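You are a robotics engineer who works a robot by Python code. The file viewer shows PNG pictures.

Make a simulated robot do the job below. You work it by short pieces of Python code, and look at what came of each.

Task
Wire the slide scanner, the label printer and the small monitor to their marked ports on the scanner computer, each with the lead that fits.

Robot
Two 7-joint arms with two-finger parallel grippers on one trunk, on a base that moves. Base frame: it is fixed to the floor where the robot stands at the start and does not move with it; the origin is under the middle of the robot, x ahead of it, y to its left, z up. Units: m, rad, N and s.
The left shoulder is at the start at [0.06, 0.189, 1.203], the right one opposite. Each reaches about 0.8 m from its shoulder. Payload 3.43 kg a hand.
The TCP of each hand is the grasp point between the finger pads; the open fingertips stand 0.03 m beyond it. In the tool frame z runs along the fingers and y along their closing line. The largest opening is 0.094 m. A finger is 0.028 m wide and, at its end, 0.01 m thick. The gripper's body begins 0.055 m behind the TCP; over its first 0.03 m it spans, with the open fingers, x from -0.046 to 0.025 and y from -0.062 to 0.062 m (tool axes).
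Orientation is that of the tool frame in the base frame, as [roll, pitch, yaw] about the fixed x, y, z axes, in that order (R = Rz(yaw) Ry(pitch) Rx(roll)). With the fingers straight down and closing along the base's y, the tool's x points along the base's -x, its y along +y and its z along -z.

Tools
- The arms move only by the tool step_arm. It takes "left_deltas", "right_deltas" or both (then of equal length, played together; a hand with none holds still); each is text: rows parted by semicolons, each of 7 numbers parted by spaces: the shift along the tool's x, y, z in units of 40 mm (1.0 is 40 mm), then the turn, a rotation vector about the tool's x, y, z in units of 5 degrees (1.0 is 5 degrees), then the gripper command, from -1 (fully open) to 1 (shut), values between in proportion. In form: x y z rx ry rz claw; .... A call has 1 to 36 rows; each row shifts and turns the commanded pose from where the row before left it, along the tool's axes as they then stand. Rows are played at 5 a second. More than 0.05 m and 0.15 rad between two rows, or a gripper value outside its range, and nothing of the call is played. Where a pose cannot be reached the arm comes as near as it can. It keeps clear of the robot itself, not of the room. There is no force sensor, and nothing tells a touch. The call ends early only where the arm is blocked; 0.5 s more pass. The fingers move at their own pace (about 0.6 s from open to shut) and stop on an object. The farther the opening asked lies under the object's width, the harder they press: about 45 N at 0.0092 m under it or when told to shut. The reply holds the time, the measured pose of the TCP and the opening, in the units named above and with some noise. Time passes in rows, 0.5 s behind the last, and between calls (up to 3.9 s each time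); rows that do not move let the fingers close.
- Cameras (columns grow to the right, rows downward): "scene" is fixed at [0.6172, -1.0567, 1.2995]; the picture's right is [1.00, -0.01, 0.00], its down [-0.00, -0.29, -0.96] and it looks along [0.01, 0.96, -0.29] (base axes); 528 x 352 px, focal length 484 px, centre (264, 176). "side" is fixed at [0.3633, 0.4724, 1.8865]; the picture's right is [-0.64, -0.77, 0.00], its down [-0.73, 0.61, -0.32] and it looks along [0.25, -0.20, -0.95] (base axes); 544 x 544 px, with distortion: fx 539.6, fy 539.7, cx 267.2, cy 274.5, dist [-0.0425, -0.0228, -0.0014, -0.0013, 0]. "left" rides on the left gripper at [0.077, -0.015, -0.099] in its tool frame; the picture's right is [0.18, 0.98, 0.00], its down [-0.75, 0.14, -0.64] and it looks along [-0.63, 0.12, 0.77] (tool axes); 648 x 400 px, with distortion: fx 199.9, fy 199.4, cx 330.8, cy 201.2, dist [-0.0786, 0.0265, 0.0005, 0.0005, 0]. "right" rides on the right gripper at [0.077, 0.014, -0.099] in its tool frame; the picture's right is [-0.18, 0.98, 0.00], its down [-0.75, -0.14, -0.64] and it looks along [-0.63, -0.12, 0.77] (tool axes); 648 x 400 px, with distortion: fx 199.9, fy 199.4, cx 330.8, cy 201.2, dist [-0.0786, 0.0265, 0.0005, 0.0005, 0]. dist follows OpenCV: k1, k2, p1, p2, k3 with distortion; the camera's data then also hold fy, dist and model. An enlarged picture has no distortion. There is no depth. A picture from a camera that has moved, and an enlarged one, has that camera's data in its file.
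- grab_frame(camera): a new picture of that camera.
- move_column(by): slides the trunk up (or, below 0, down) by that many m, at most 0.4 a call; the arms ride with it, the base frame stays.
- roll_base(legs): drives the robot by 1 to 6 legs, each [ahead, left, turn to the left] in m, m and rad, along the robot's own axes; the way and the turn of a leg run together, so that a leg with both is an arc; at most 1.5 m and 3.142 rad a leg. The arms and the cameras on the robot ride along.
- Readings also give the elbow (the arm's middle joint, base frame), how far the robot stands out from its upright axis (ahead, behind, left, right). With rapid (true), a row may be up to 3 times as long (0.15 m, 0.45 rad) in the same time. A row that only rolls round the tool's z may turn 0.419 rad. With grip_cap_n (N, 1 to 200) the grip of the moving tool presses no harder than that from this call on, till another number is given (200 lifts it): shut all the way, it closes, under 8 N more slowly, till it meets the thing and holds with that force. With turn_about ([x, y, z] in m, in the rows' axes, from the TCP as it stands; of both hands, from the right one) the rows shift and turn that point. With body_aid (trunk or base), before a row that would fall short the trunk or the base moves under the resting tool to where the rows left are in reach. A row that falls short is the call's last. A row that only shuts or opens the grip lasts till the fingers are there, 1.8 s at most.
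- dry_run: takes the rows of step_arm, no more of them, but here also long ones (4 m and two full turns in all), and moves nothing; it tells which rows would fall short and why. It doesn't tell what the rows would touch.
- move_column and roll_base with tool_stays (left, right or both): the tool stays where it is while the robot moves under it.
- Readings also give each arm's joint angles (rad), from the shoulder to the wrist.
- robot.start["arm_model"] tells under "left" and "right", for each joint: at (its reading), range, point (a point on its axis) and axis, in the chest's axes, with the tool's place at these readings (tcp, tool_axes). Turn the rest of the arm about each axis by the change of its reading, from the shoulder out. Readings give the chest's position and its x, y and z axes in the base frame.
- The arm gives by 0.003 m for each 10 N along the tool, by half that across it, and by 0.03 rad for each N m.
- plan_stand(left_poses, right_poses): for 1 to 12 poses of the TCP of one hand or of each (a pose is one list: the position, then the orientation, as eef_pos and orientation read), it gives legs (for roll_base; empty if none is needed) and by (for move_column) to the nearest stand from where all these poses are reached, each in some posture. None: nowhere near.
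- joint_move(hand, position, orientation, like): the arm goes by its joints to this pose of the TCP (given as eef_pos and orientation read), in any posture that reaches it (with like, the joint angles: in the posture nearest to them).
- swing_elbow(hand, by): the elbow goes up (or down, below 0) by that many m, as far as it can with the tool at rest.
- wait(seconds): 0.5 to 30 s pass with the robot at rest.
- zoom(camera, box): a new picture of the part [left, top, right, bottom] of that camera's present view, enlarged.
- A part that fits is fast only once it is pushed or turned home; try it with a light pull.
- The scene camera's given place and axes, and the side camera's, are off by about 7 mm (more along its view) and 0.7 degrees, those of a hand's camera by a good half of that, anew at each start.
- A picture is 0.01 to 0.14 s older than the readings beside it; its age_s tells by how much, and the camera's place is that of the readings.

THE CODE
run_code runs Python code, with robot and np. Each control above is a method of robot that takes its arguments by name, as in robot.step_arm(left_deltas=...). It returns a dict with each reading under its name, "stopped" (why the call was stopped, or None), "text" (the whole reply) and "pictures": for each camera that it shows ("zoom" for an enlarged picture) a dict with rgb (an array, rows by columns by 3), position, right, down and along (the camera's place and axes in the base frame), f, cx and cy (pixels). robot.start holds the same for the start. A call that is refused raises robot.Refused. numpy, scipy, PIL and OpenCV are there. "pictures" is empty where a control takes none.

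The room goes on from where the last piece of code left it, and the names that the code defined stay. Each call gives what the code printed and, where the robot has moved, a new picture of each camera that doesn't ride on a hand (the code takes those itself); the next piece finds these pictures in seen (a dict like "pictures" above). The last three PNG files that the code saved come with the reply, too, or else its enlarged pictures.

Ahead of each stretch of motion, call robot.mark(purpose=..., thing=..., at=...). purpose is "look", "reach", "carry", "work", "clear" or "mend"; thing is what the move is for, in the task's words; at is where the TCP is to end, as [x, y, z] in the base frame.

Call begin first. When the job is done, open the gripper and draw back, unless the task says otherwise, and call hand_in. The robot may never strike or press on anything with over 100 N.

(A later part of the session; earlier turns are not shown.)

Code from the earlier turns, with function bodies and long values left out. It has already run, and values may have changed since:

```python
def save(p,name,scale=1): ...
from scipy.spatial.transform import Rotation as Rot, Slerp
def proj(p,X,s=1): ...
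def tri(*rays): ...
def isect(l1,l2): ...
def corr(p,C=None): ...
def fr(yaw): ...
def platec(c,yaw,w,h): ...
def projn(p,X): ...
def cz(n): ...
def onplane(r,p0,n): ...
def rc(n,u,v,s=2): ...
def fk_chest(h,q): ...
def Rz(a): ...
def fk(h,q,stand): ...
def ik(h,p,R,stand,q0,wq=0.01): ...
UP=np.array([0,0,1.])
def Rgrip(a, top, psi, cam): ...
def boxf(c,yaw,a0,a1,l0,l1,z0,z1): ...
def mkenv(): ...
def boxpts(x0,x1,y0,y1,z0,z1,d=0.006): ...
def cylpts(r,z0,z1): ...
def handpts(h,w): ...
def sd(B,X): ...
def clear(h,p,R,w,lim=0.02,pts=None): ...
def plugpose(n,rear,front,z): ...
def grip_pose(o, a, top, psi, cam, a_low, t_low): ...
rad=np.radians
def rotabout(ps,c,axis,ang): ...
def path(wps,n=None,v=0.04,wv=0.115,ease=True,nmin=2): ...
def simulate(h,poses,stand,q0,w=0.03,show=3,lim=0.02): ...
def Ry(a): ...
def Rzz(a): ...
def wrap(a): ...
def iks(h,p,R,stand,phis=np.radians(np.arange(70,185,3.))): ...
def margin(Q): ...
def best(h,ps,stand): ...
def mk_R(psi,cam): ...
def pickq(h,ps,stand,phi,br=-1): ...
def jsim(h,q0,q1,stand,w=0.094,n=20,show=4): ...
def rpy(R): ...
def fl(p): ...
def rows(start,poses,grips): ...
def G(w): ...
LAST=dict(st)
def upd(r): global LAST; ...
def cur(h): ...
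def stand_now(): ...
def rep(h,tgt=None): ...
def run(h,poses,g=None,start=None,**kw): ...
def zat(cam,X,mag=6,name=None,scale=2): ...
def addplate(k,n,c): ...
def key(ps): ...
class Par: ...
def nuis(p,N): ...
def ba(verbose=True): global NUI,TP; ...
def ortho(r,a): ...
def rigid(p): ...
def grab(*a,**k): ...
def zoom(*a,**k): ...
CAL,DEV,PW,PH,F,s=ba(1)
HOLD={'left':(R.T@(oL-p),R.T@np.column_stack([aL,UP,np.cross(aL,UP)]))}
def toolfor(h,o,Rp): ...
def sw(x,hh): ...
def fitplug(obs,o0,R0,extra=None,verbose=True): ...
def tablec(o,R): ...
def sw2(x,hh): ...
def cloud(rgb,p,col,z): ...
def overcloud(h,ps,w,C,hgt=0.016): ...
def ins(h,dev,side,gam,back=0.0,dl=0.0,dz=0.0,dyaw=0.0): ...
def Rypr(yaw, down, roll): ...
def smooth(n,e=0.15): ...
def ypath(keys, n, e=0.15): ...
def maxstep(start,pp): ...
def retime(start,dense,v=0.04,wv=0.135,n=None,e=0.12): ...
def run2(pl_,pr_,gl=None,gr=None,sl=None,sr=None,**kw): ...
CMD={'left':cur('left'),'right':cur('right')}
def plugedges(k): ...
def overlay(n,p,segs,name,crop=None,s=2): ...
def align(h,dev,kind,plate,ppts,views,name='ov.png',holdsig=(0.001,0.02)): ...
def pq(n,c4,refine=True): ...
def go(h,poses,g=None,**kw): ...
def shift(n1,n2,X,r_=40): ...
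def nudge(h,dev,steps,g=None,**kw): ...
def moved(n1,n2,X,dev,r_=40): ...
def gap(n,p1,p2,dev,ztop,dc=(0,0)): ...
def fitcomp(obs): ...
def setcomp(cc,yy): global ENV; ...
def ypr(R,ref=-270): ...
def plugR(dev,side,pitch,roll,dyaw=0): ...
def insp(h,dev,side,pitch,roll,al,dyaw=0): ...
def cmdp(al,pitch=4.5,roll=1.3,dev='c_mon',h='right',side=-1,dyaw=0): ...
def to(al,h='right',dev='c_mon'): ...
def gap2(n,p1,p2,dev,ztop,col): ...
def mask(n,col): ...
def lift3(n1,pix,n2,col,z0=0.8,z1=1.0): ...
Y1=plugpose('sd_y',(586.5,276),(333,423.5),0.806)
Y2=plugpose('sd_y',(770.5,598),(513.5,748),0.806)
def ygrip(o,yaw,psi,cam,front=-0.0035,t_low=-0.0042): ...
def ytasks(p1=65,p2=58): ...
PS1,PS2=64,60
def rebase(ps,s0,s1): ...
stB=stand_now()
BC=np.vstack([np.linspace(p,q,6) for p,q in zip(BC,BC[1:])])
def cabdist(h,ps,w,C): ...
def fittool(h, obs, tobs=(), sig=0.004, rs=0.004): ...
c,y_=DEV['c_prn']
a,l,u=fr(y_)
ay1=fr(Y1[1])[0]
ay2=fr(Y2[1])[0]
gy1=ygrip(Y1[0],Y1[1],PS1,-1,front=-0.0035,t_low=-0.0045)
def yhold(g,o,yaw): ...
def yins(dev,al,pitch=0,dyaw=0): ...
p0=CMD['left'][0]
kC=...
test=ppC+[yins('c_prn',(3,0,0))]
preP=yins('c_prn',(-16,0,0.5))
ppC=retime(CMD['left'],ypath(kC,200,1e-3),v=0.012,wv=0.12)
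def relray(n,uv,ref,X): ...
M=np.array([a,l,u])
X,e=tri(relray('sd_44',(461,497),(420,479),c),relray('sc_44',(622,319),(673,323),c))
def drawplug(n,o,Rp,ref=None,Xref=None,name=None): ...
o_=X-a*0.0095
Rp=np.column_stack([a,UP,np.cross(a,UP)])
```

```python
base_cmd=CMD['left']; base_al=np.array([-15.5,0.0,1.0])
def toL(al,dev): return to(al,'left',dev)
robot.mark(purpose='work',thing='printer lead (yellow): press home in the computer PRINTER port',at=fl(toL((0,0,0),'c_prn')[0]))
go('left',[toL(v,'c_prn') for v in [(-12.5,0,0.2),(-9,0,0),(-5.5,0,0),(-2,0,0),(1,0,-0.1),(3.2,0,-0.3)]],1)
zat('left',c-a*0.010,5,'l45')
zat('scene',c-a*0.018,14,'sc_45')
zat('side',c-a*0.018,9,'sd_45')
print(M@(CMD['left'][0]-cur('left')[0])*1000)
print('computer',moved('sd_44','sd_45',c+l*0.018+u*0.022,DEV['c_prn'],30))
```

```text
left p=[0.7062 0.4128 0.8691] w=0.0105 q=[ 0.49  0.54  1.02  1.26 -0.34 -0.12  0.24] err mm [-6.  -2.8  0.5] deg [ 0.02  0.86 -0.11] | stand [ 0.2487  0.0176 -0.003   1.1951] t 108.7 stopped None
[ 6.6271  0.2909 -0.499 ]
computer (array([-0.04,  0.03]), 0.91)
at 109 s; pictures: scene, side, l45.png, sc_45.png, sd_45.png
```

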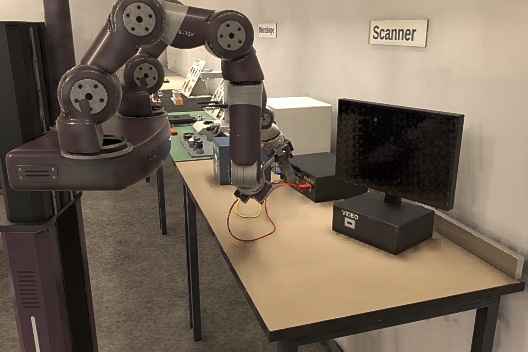

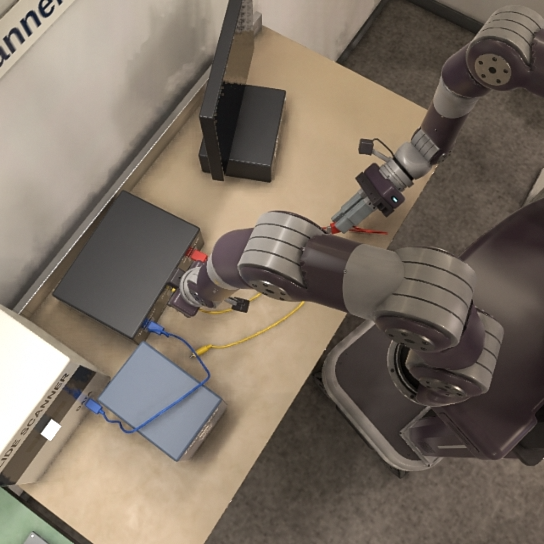

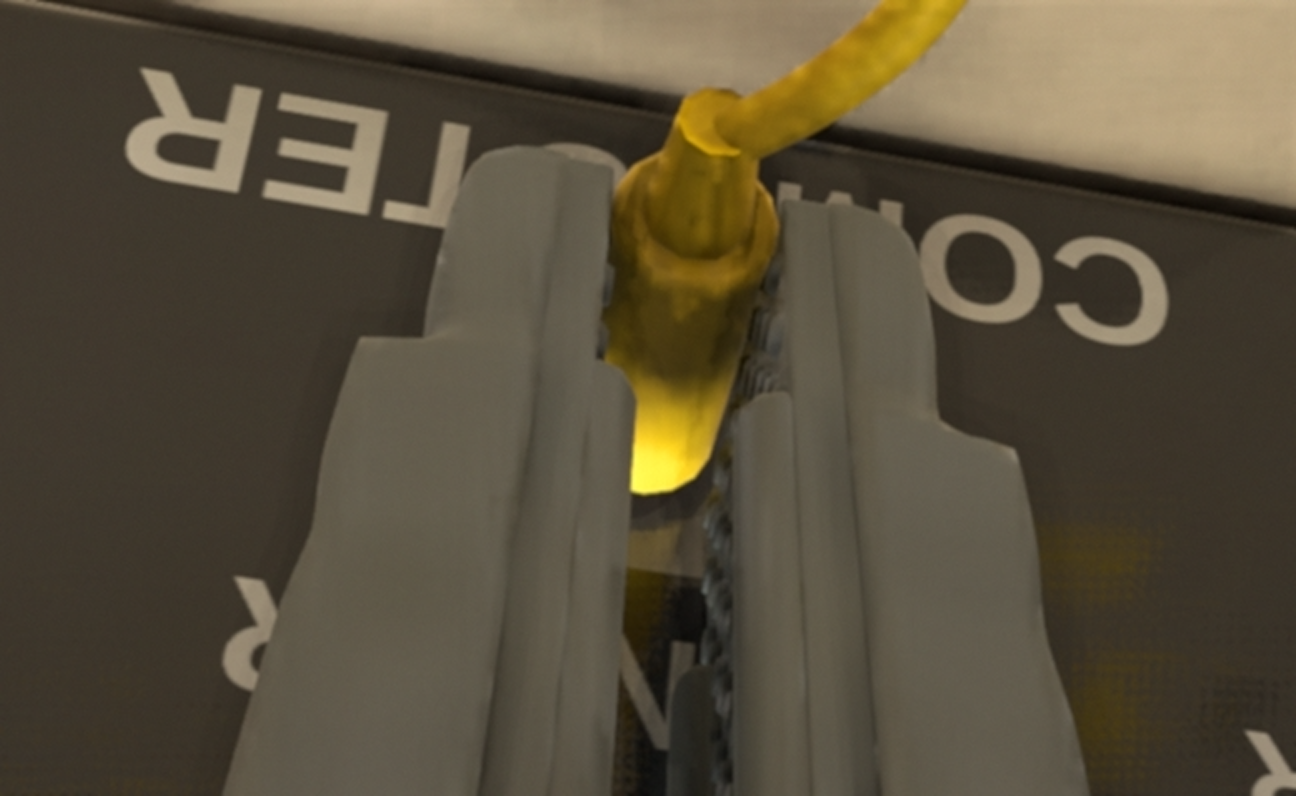

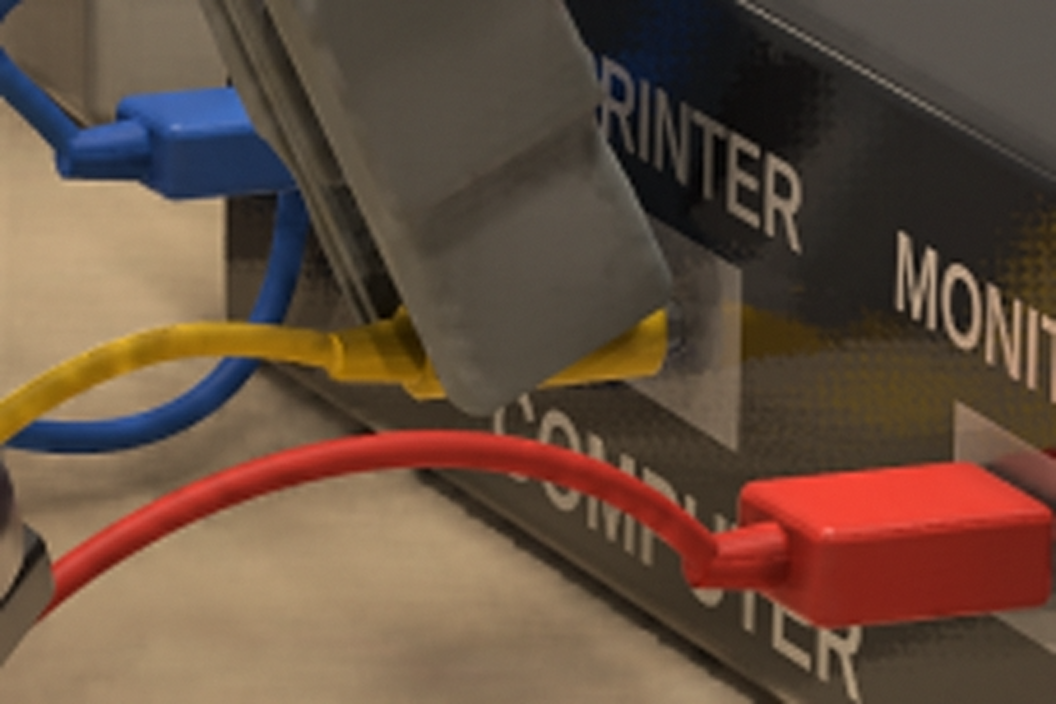

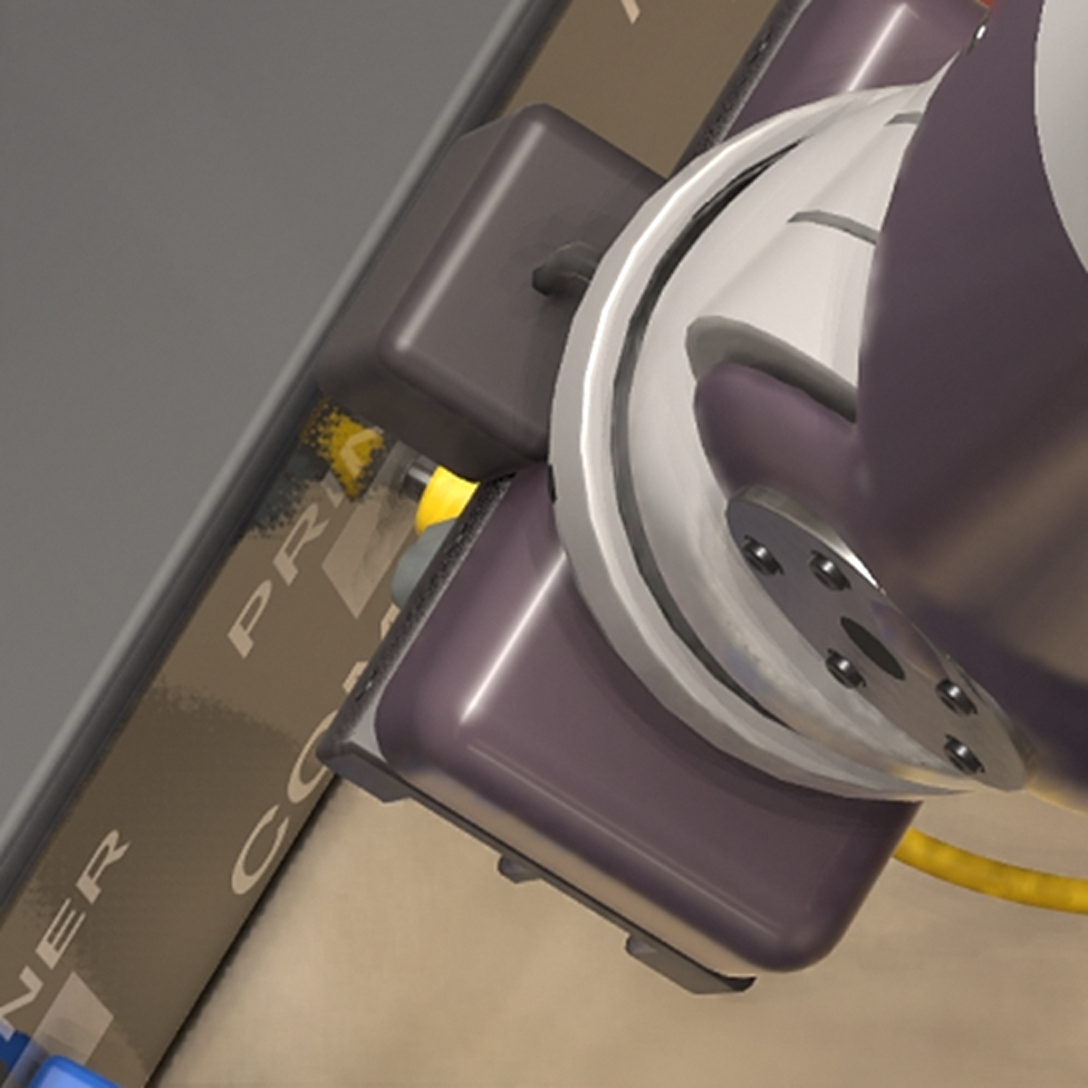

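```python
go('left',[toL(v,'c_prn') for v in [(4.0,0,-0.4),(4.7,0,-0.5)]],1)
zat('scene',c-a*0.018,14,'sc_46')
zat('side',c-a*0.018,9,'sd_46')
print(M@(CMD['left'][0]-cur('left')[0])*1000)
print('computer',moved('sd_44','sd_46',c+l*0.018+u*0.022,DEV['c_prn'],30))
```

```text
left p=[0.709  0.4148 0.8694] w=0.0105 q=[ 0.5   0.55  1.01  1.26 -0.35 -0.12  0.25] err mm [-4.6 -1.3  1. ] deg [ 0.09  0.7  -0.17] | stand [ 0.2489  0.0177 -0.003   1.1954] t 109.4 stopped None
[ 4.7814 -0.5132 -0.999 ]
computer (array([-0.05,  0.03]), 0.77)
at 109 s; pictures: scene, side, sc_46.png, sd_46.png
```

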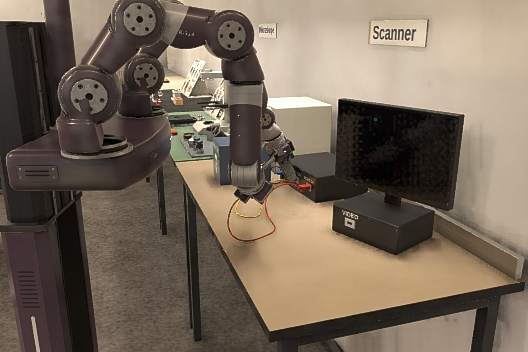

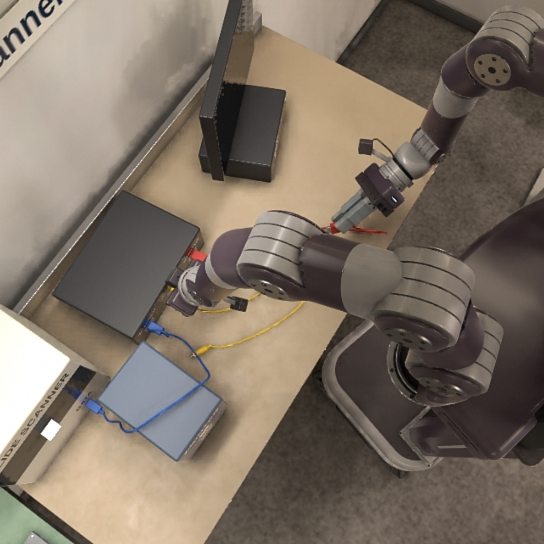

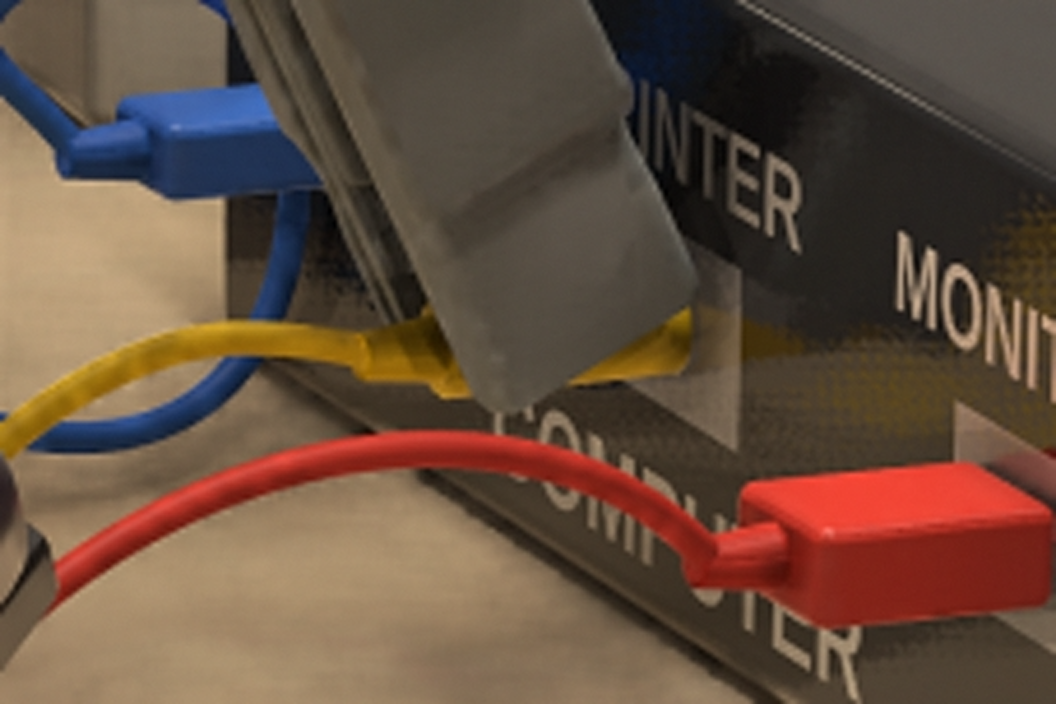

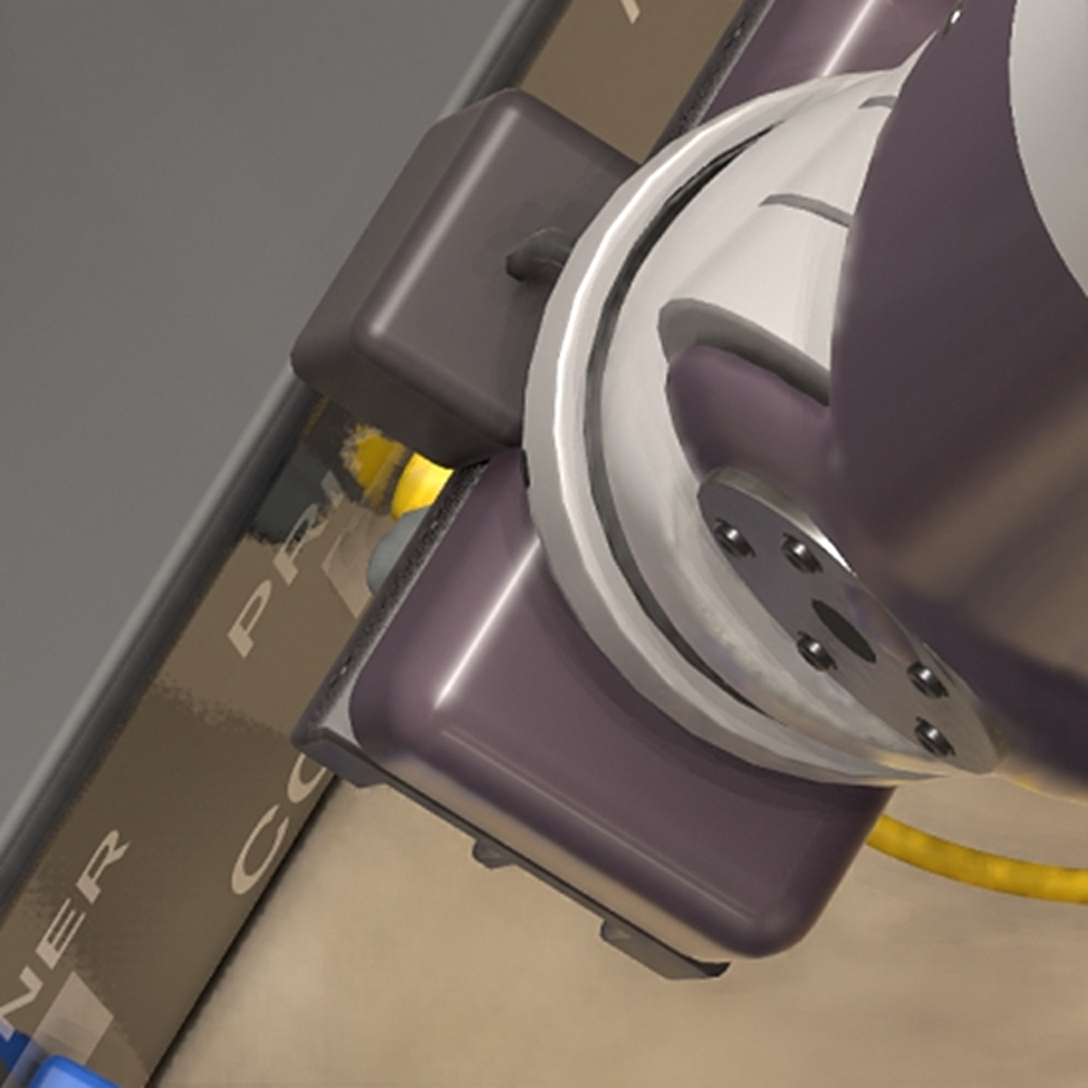

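```python
go('left',[toL(v,'c_prn') for v in [(2.0,0,-0.3),(-1.2,0,0),(-2.8,0,0.1)]],1)
zat('scene',c-a*0.018,14,'sc_47')
zat('side',c-a*0.018,9,'sd_47')
print(M@(CMD['left'][0]-cur('left')[0])*1000)
print('plug shift in scene mm',shift('sc_46','sc_47',c-a*0.036,18), 'side',moved('sd_46','sd_47',c-a*0.001+u*0.005,DEV['c_prn'],14))
save(np.hstack([drawplug('sd_47',c,Rp,(420,479),c),drawplug('sc_47',c,Rp,(673,323),c)]),'ov.png')
```

```text
left p=[0.7087 0.4148 0.8691] w=0.0105 q=[ 0.5   0.52  1.04  1.26 -0.32 -0.14  0.22] err mm [2.  1.5 0.1] deg [ 0.22  0.08 -0.22] | stand [ 0.2491  0.0177 -0.003   1.1958] t 110.0 stopped None
[-2.4405 -0.6257 -0.099 ]
plug shift in scene mm (array([0.51, 0.28]), 0.94) side (array([0.5 , 0.23]), 0.98)
at 110 s; pictures: scene, side, sc_47.png, sd_47.png, ov.png
```

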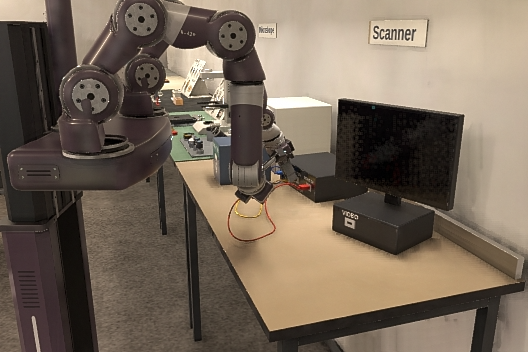

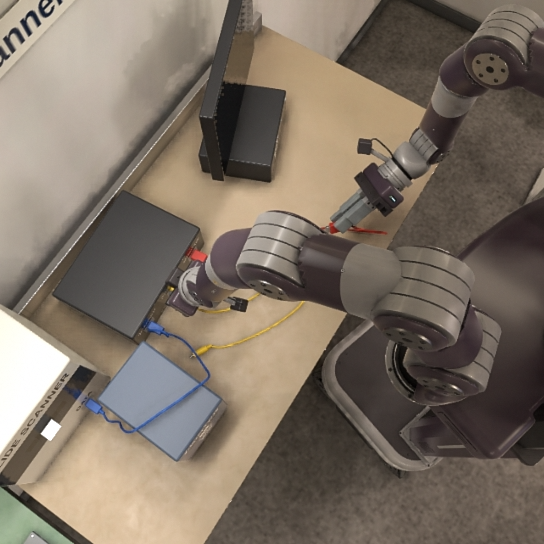

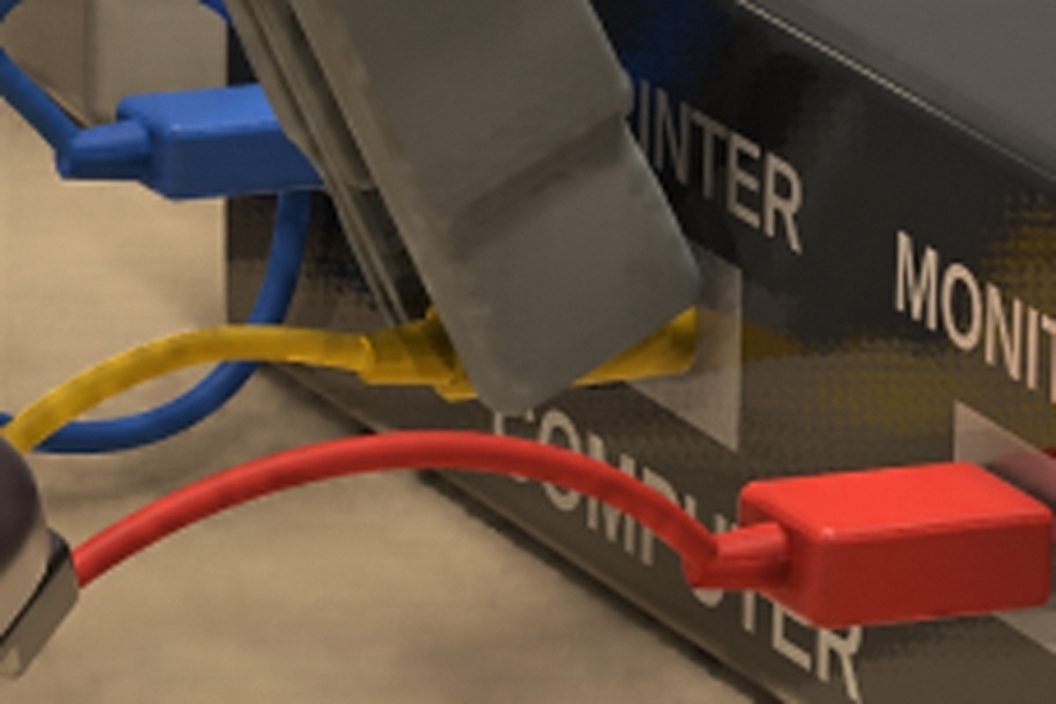

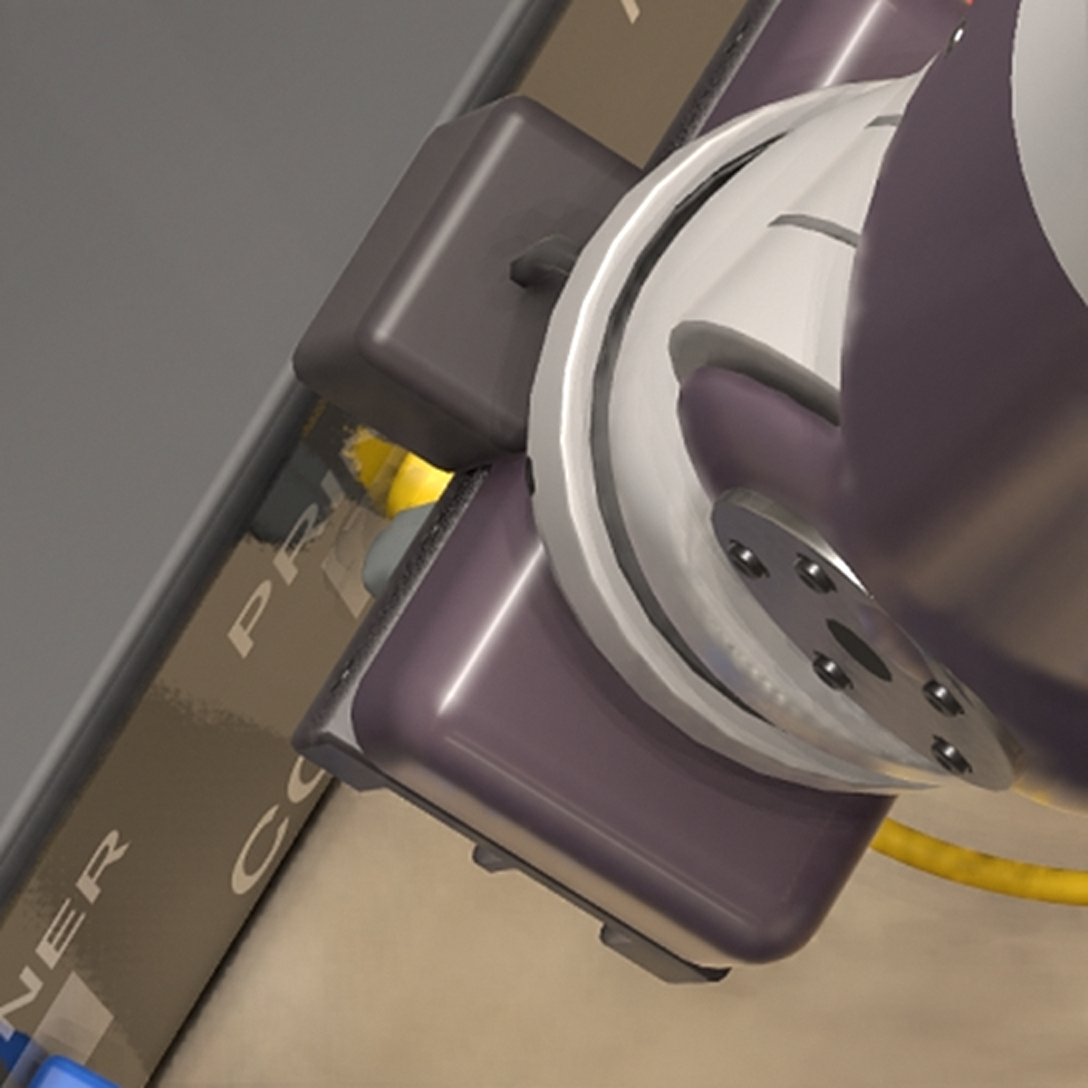

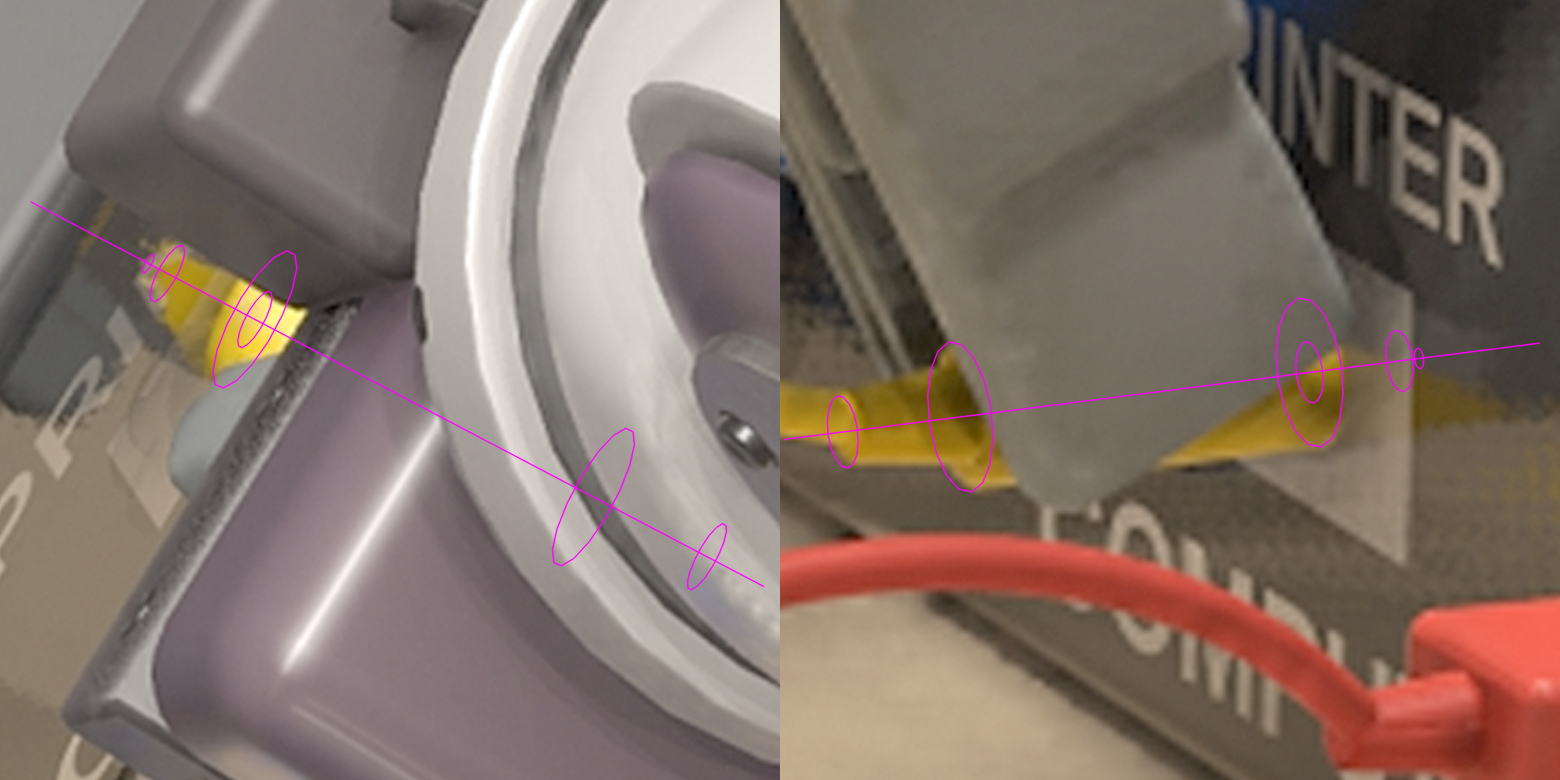

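```python
zat('side',np.array([0.622,0.458,0.806]),10,'sd_y2')
print(moved('sd_y','sd_y2',Y2[0]-ay2*0.03,DEV['c_prn'],45))
gy2=ygrip(Y2[0],Y2[1],PS2,-1,front=-0.0035,t_low=-0.0046); prey2=(gy2[0]-gy2[1][:,2]*0.04,gy2[1])
pn,Rn=toL((-0.1,0,0),'c_prn'); Yn=ypr(Rn,-180)
kA=[(0,pn,*Yn),(1,pn-Rn[:,2]*0.028,Yn[0]+2,Yn[1],Yn[2])]
ppA=retime((pn,Rn),ypath(kA,100,1e-3),n=3,e=0.2)
kB=[(0,ppA[-1][0],*ypr(ppA[-1][1],-180)),(0.45,np.array([0.648,0.405,0.897]),50,62,-180),(1,prey2[0],*ypr(gy2[1],-180))]
ppB=retime(ppA[-1],ypath(kB,200,1e-3),v=0.025,wv=0.13); print(len(ppB),maxstep(ppA[-1],ppB))
test=[(pn,Rn)]+ppA+ppB+path([prey2,gy2],n=3)
qL=simulate('left',test,stB,LAST['left_joint angles'],w=0.026,show=2,lim=0.03)
for ps in test[3::2]+[gy2]: print(cabdist('left',ps,0.026,BC))
print(robot.dry_run(left_deltas=rows(CMD['left'],test,[1]*len(test)))['text'])
H1=HOLD['left']; HOLD['left']=yhold(gy2,Y2[0],Y2[1])
preQ=yins('prn',(-16,0,0.5)); ap,lp,_=fr(DEV['prn'][1]); print(preQ[0])
kC=[(0,gy2[0],*ypr(gy2[1],-180)),(0.1,gy2[0]-ay2*0.022+UP*0.014,79,60,-180),(0.38,np.array([0.51,0.405,0.875]),58,60,-180),(0.68,np.array([0.425,0.45,0.878]),32,60,-180),(0.88,preQ[0]-ap*0.018-lp*0.008+UP*0.002,17,60,-180),(1,preQ[0],*ypr(preQ[1],-180))]
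ppC=retime(gy2,ypath(kC,300,1e-3),v=0.028,wv=0.12); print(len(ppC))
simulate('left',ppC+[yins('prn',(0,0,0))],stB,qL,w=0.011,show=1,lim=0.04)
HOLD['left']=H1
```

```text
(array([-0.04, -0.01]), 0.99)
9 (np.float64(0.015521484206150916), 0.125158134592534)
0 [0.709 0.414 0.869] [ 0.51  0.57  1.    1.26 -0.37 -0.15  0.26] err 0.000 0.000 jump 0.05
2 [0.701 0.411 0.887] [ 0.5   0.47  1.05  1.3  -0.31 -0.13  0.23] err 0.000 0.000 jump 0.06
4 [0.691 0.408 0.895] [ 0.49  0.4   1.1   1.33 -0.03 -0.14  0.02] err 0.000 0.000 jump 0.26
6 [0.663 0.405 0.897] [ 0.45  0.41  1.    1.53  0.46 -0.29 -0.19] err 0.000 0.000 jump 0.18
8 [0.638 0.406 0.896] [ 0.41  0.43  0.96  1.63  0.74 -0.39 -0.18] err 0.000 0.000 jump 0.13
10 [0.615 0.414 0.883] [ 0.4   0.49  0.93  1.64  0.95 -0.46 -0.13] err 0.000 0.000 jump 0.10
12 [0.599 0.424 0.869] [ 0.4   0.57  0.9   1.61  1.1  -0.5  -0.1 ] err 0.000 0.000 jump 0.05
14 [0.601 0.438 0.845] [ 0.44  0.66  0.91  1.52  1.05 -0.5  -0.09] err 0.000 0.000 jump 0.05
15 [0.602 0.444 0.834] [ 0.46  0.7   0.91  1.48  1.03 -0.49 -0.09] err 0.000 0.000 jump 0.04
closest {'fing-computer': (4.1, 0), 'fing-table': (1.4, 15)}
{'fing': 73, 'body': 95, 'wrist': 126, 'cam': 121}
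{'fing': 66, 'body': 90, 'wrist': 122, 'cam': 137}
{'fing': 57, 'body': 88, 'wrist': 120, 'cam': 153}
{'fing': 38, 'body': 76, 'wrist': 115, 'cam': 162}
{'fing': 20, 'body': 58, 'wrist': 101, 'cam': 158}
{'fing': 16, 'body': 47, 'wrist': 88, 'cam': 148}
{'fing': 11, 'body': 29, 'wrist': 68, 'cam': 131}
{'fing': 11, 'body': 29, 'wrist': 68, 'cam': 131}
every row is in reach
[0.4234 0.5317 0.8693]
14
0 [0.602 0.436 0.839] [ 0.44  0.68  0.92  1.5   1.04 -0.5  -0.08] err 0.000 0.000 jump 0.02
1 [0.596 0.419 0.852] [ 0.4   0.59  0.97  1.56  0.99 -0.51 -0.03] err 0.000 0.000 jump 0.09
2 [0.573 0.412 0.862] [ 0.44  0.47  1.08  1.63  0.79 -0.55  0.05] err 0.000 0.000 jump 0.20
3 [0.549 0.408 0.869] [ 0.5   0.37  1.17  1.7   0.59 -0.6   0.11] err 0.000 0.000 jump 0.20
4 [0.523 0.405 0.874] [ 0.59  0.29  1.24  1.77  0.38 -0.67  0.12] err 0.000 0.000 jump 0.21
5 [0.498 0.406 0.876] [ 0.73  0.25  1.29  1.83  0.17 -0.74  0.07] err 0.000 0.000 jump 0.21
6 [0.474 0.413 0.877] [ 0.94  0.24  1.31  1.86 -0.06 -0.78 -0.03] err 0.000 0.000 jump 0.23
7 [0.451 0.425 0.877] [ 1.17  0.24  1.29  1.86 -0.31 -0.76 -0.15] err 0.000 0.000 jump 0.24
8 [0.432 0.441 0.878] [ 1.35  0.28  1.24  1.84 -0.54 -0.7  -0.23] err 0.000 0.000 jump 0.24
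9 [0.421 0.459 0.878] [ 1.47  0.34  1.16  1.81 -0.76 -0.63 -0.23] err 0.000 0.000 jump 0.22
10 [0.414 0.484 0.875] [ 1.53  0.44  1.03  1.77 -0.98 -0.57 -0.16] err 0.000 0.000 jump 0.21
11 [0.409 0.51  0.873] [ 1.57  0.55  0.9   1.73 -1.19 -0.53 -0.06] err 0.000 0.000 jump 0.21
12 [0.415 0.529 0.87 ] [ 1.55  0.63  0.8   1.69 -1.32 -0.52  0.04] err 0.000 0.000 jump 0.14
13 [0.423 0.532 0.869] [ 1.53  0.64  0.79  1.68 -1.32 -0.51  0.06] err 0.000 0.000 jump 0.03
14 [0.439 0.536 0.869] [ 1.48  0.65  0.78  1.67 -1.29 -0.51  0.09] err 0.000 0.000 jump 0.05
closest {'fing-table': (5.7, 0), 'fing-printer': (3.5, 14), 'body-printer': (21.8, 14)}
at 110 s; pictures: scene, side, sd_y2.png
```

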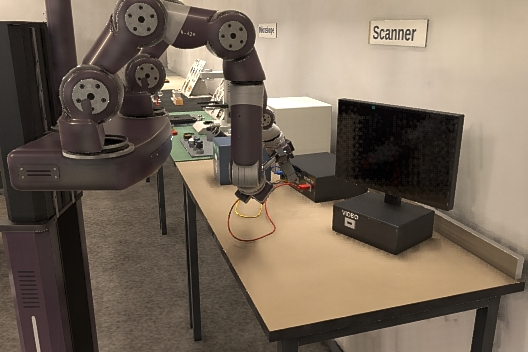

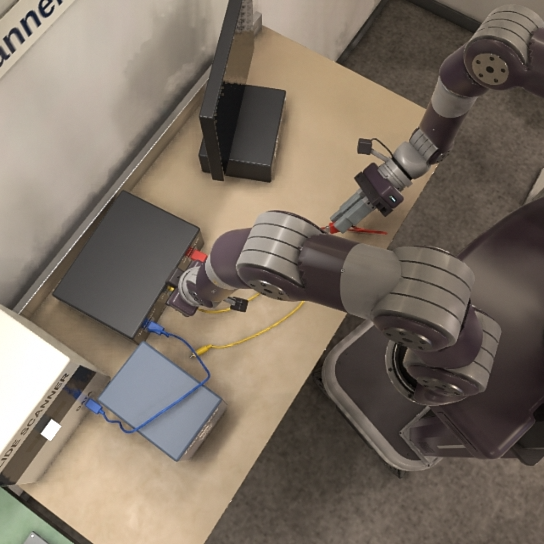

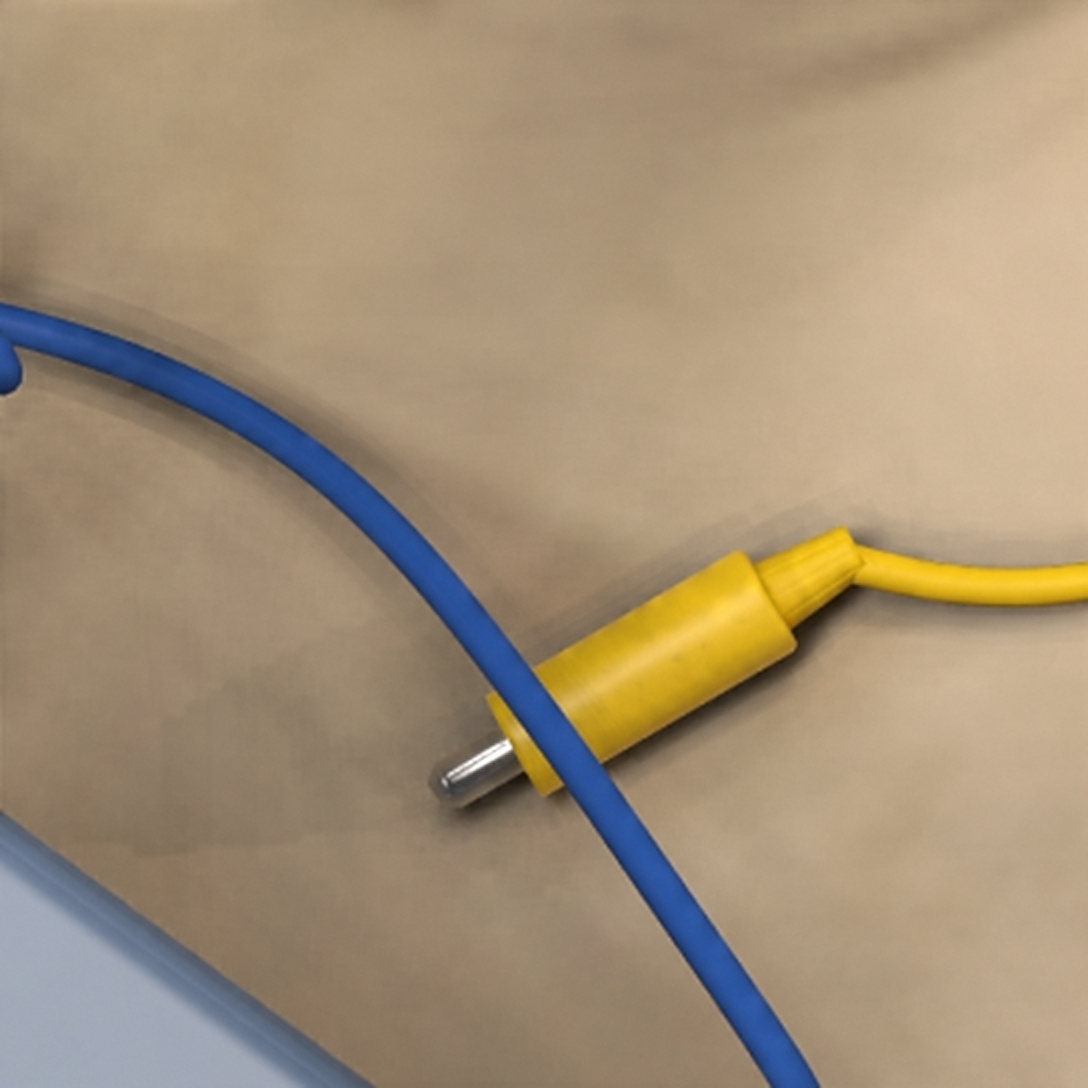

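```python
robot.mark(purpose='clear',thing='printer lead (yellow), computer end',at=fl(ppA[-1][0]))
go('left',[(pn,Rn),(pn,Rn)]+ppA,[1]+[G(0.026)]*4)
robot.mark(purpose='reach',thing='printer lead (yellow), second plug',at=fl(gy2[0]))
go('left',ppB,G(0.026))
zat('left',Y2[0]-ay2*0.015,4,'l48')
zat('side',np.array([0.60,0.45,0.82]),6,'sd_48')
zat('side',c-a*0.018,9,'sd_48c')
```

```text
left p=[0.6976 0.4093 0.8933] w=0.0256 q=[ 0.49  0.39  1.09  1.32 -0.26 -0.12  0.18] err mm [-0.2 -0.4 -0.8] deg [ 0.22  0.08 -0.33] | stand [ 0.2489  0.0176 -0.003   1.1959] t 111.6 stopped None
left p=[0.5977 0.4227 0.8696] w=0.0256 q=[ 0.4   0.51  1.    1.57  1.12 -0.49 -0.12] err mm [-1.4 -1.1  0.6] deg [ 0.28 -0.22 -0.21] | stand [ 0.2489  0.0176 -0.003   1.1993] t 113.9 stopped None
at 114 s; pictures: scene, side, l48.png, sd_48.png, sd_48c.png
```

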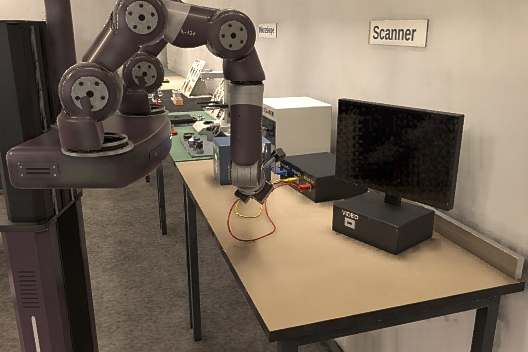

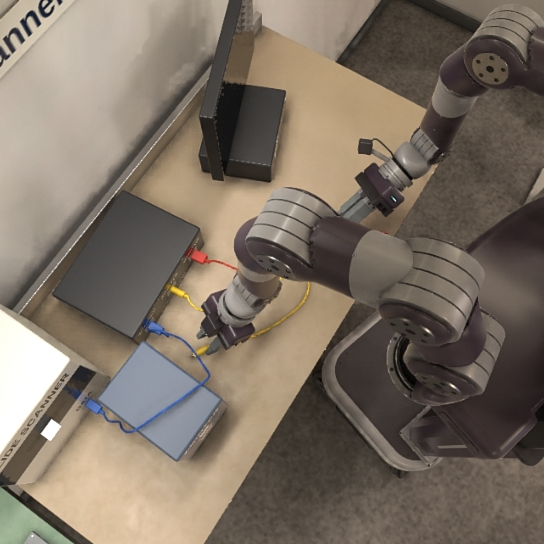

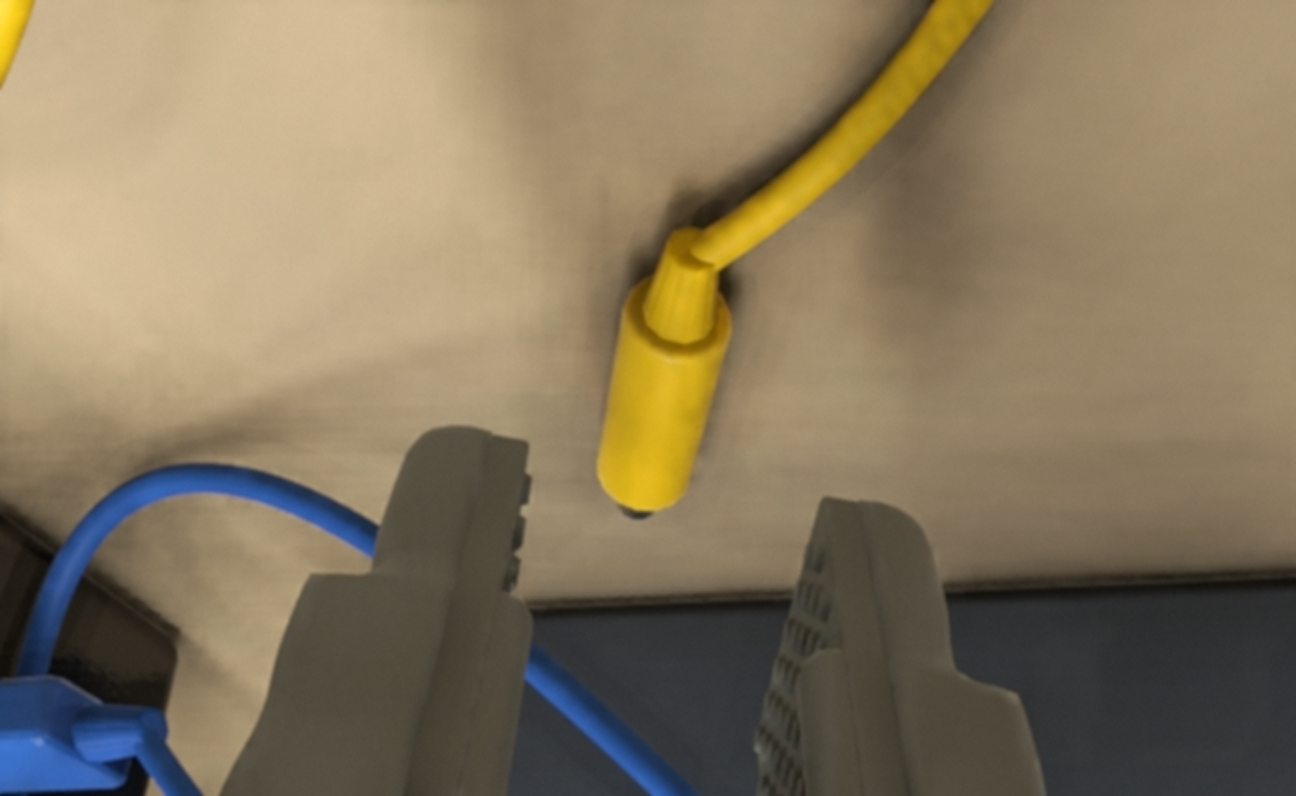

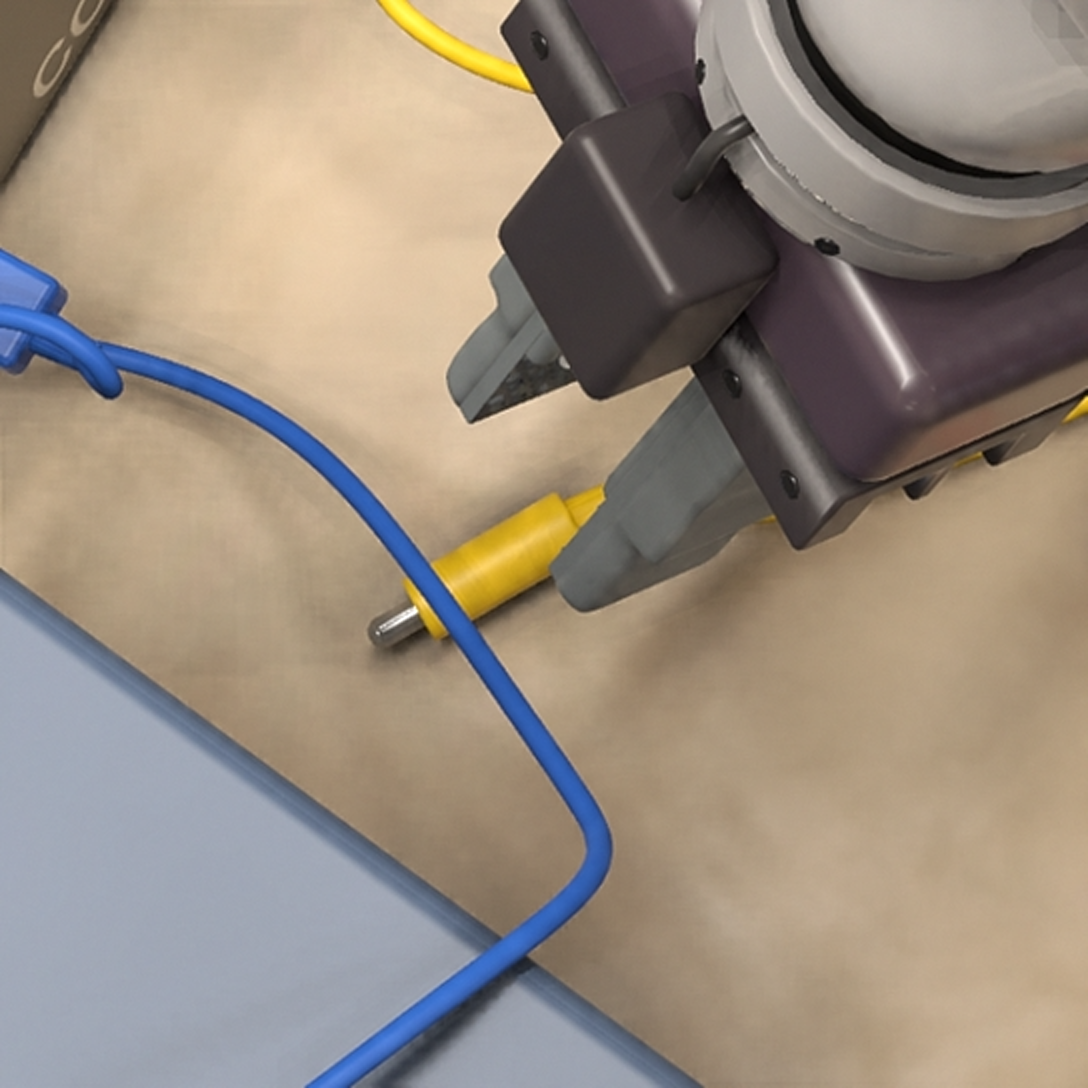

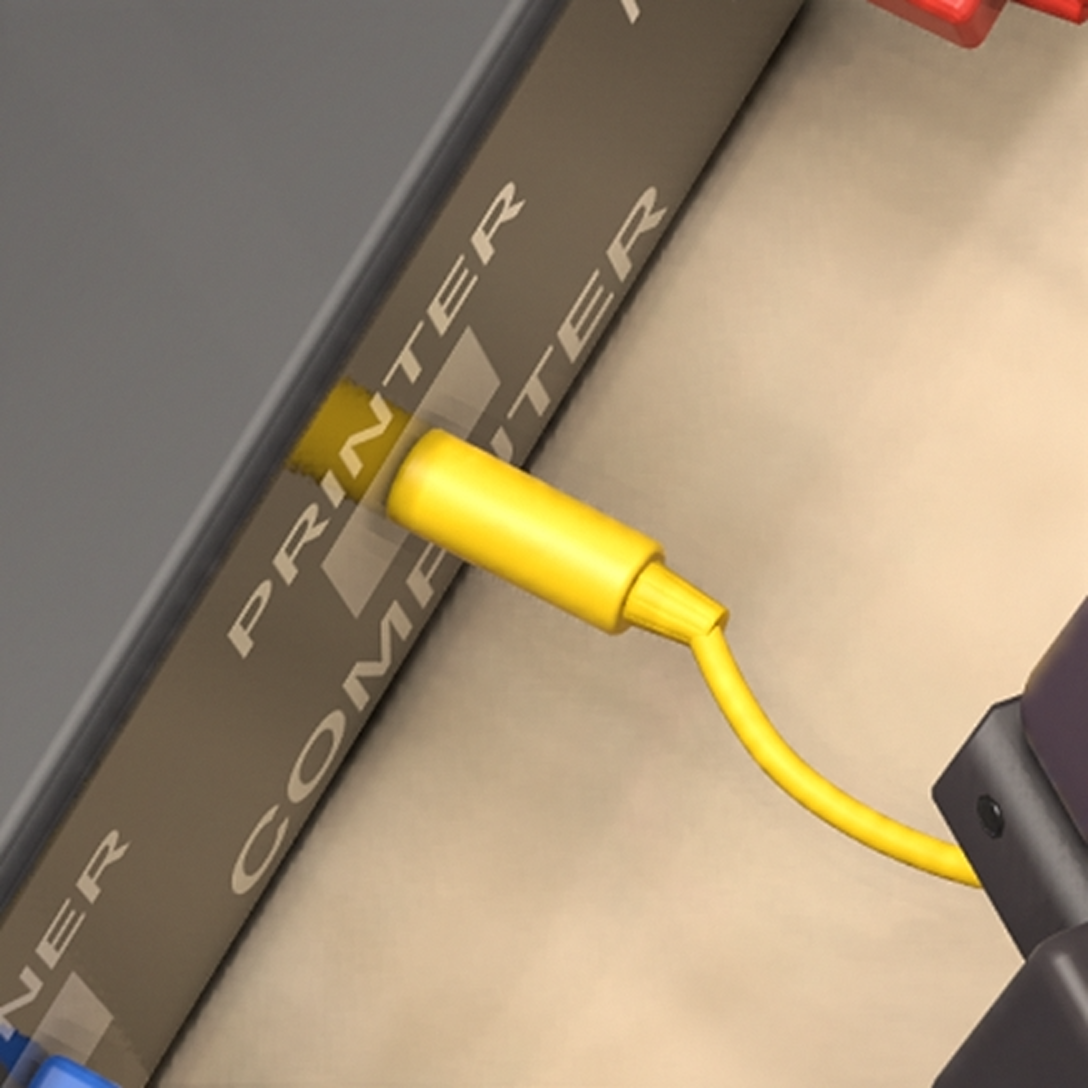

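```python
ob=[('l48',Y2[0]-ay2*0.030,(677,317)),('l48',Y2[0],(644,477))]
Tt=fittool('left',ob,[('sd_48',(-0.0135,0.0135*s,0.0295),uv) for s,uv in ((-1,(470,423)),(1,(549,566)))],sig=0.0015)
```

```text
res [ 0.7  0.7 -0.4 -1.1  0.3  0.5  0.2 -0.2]
fit-read mm [ 0.9  1.8 -0.3] deg [-0.04  0.03 -0.07] fit-cmd mm [-0.5  0.7  0.3] [ 0.23 -0.2  -0.28]
at 114 s; pictures: none, as the robot has not moved
```

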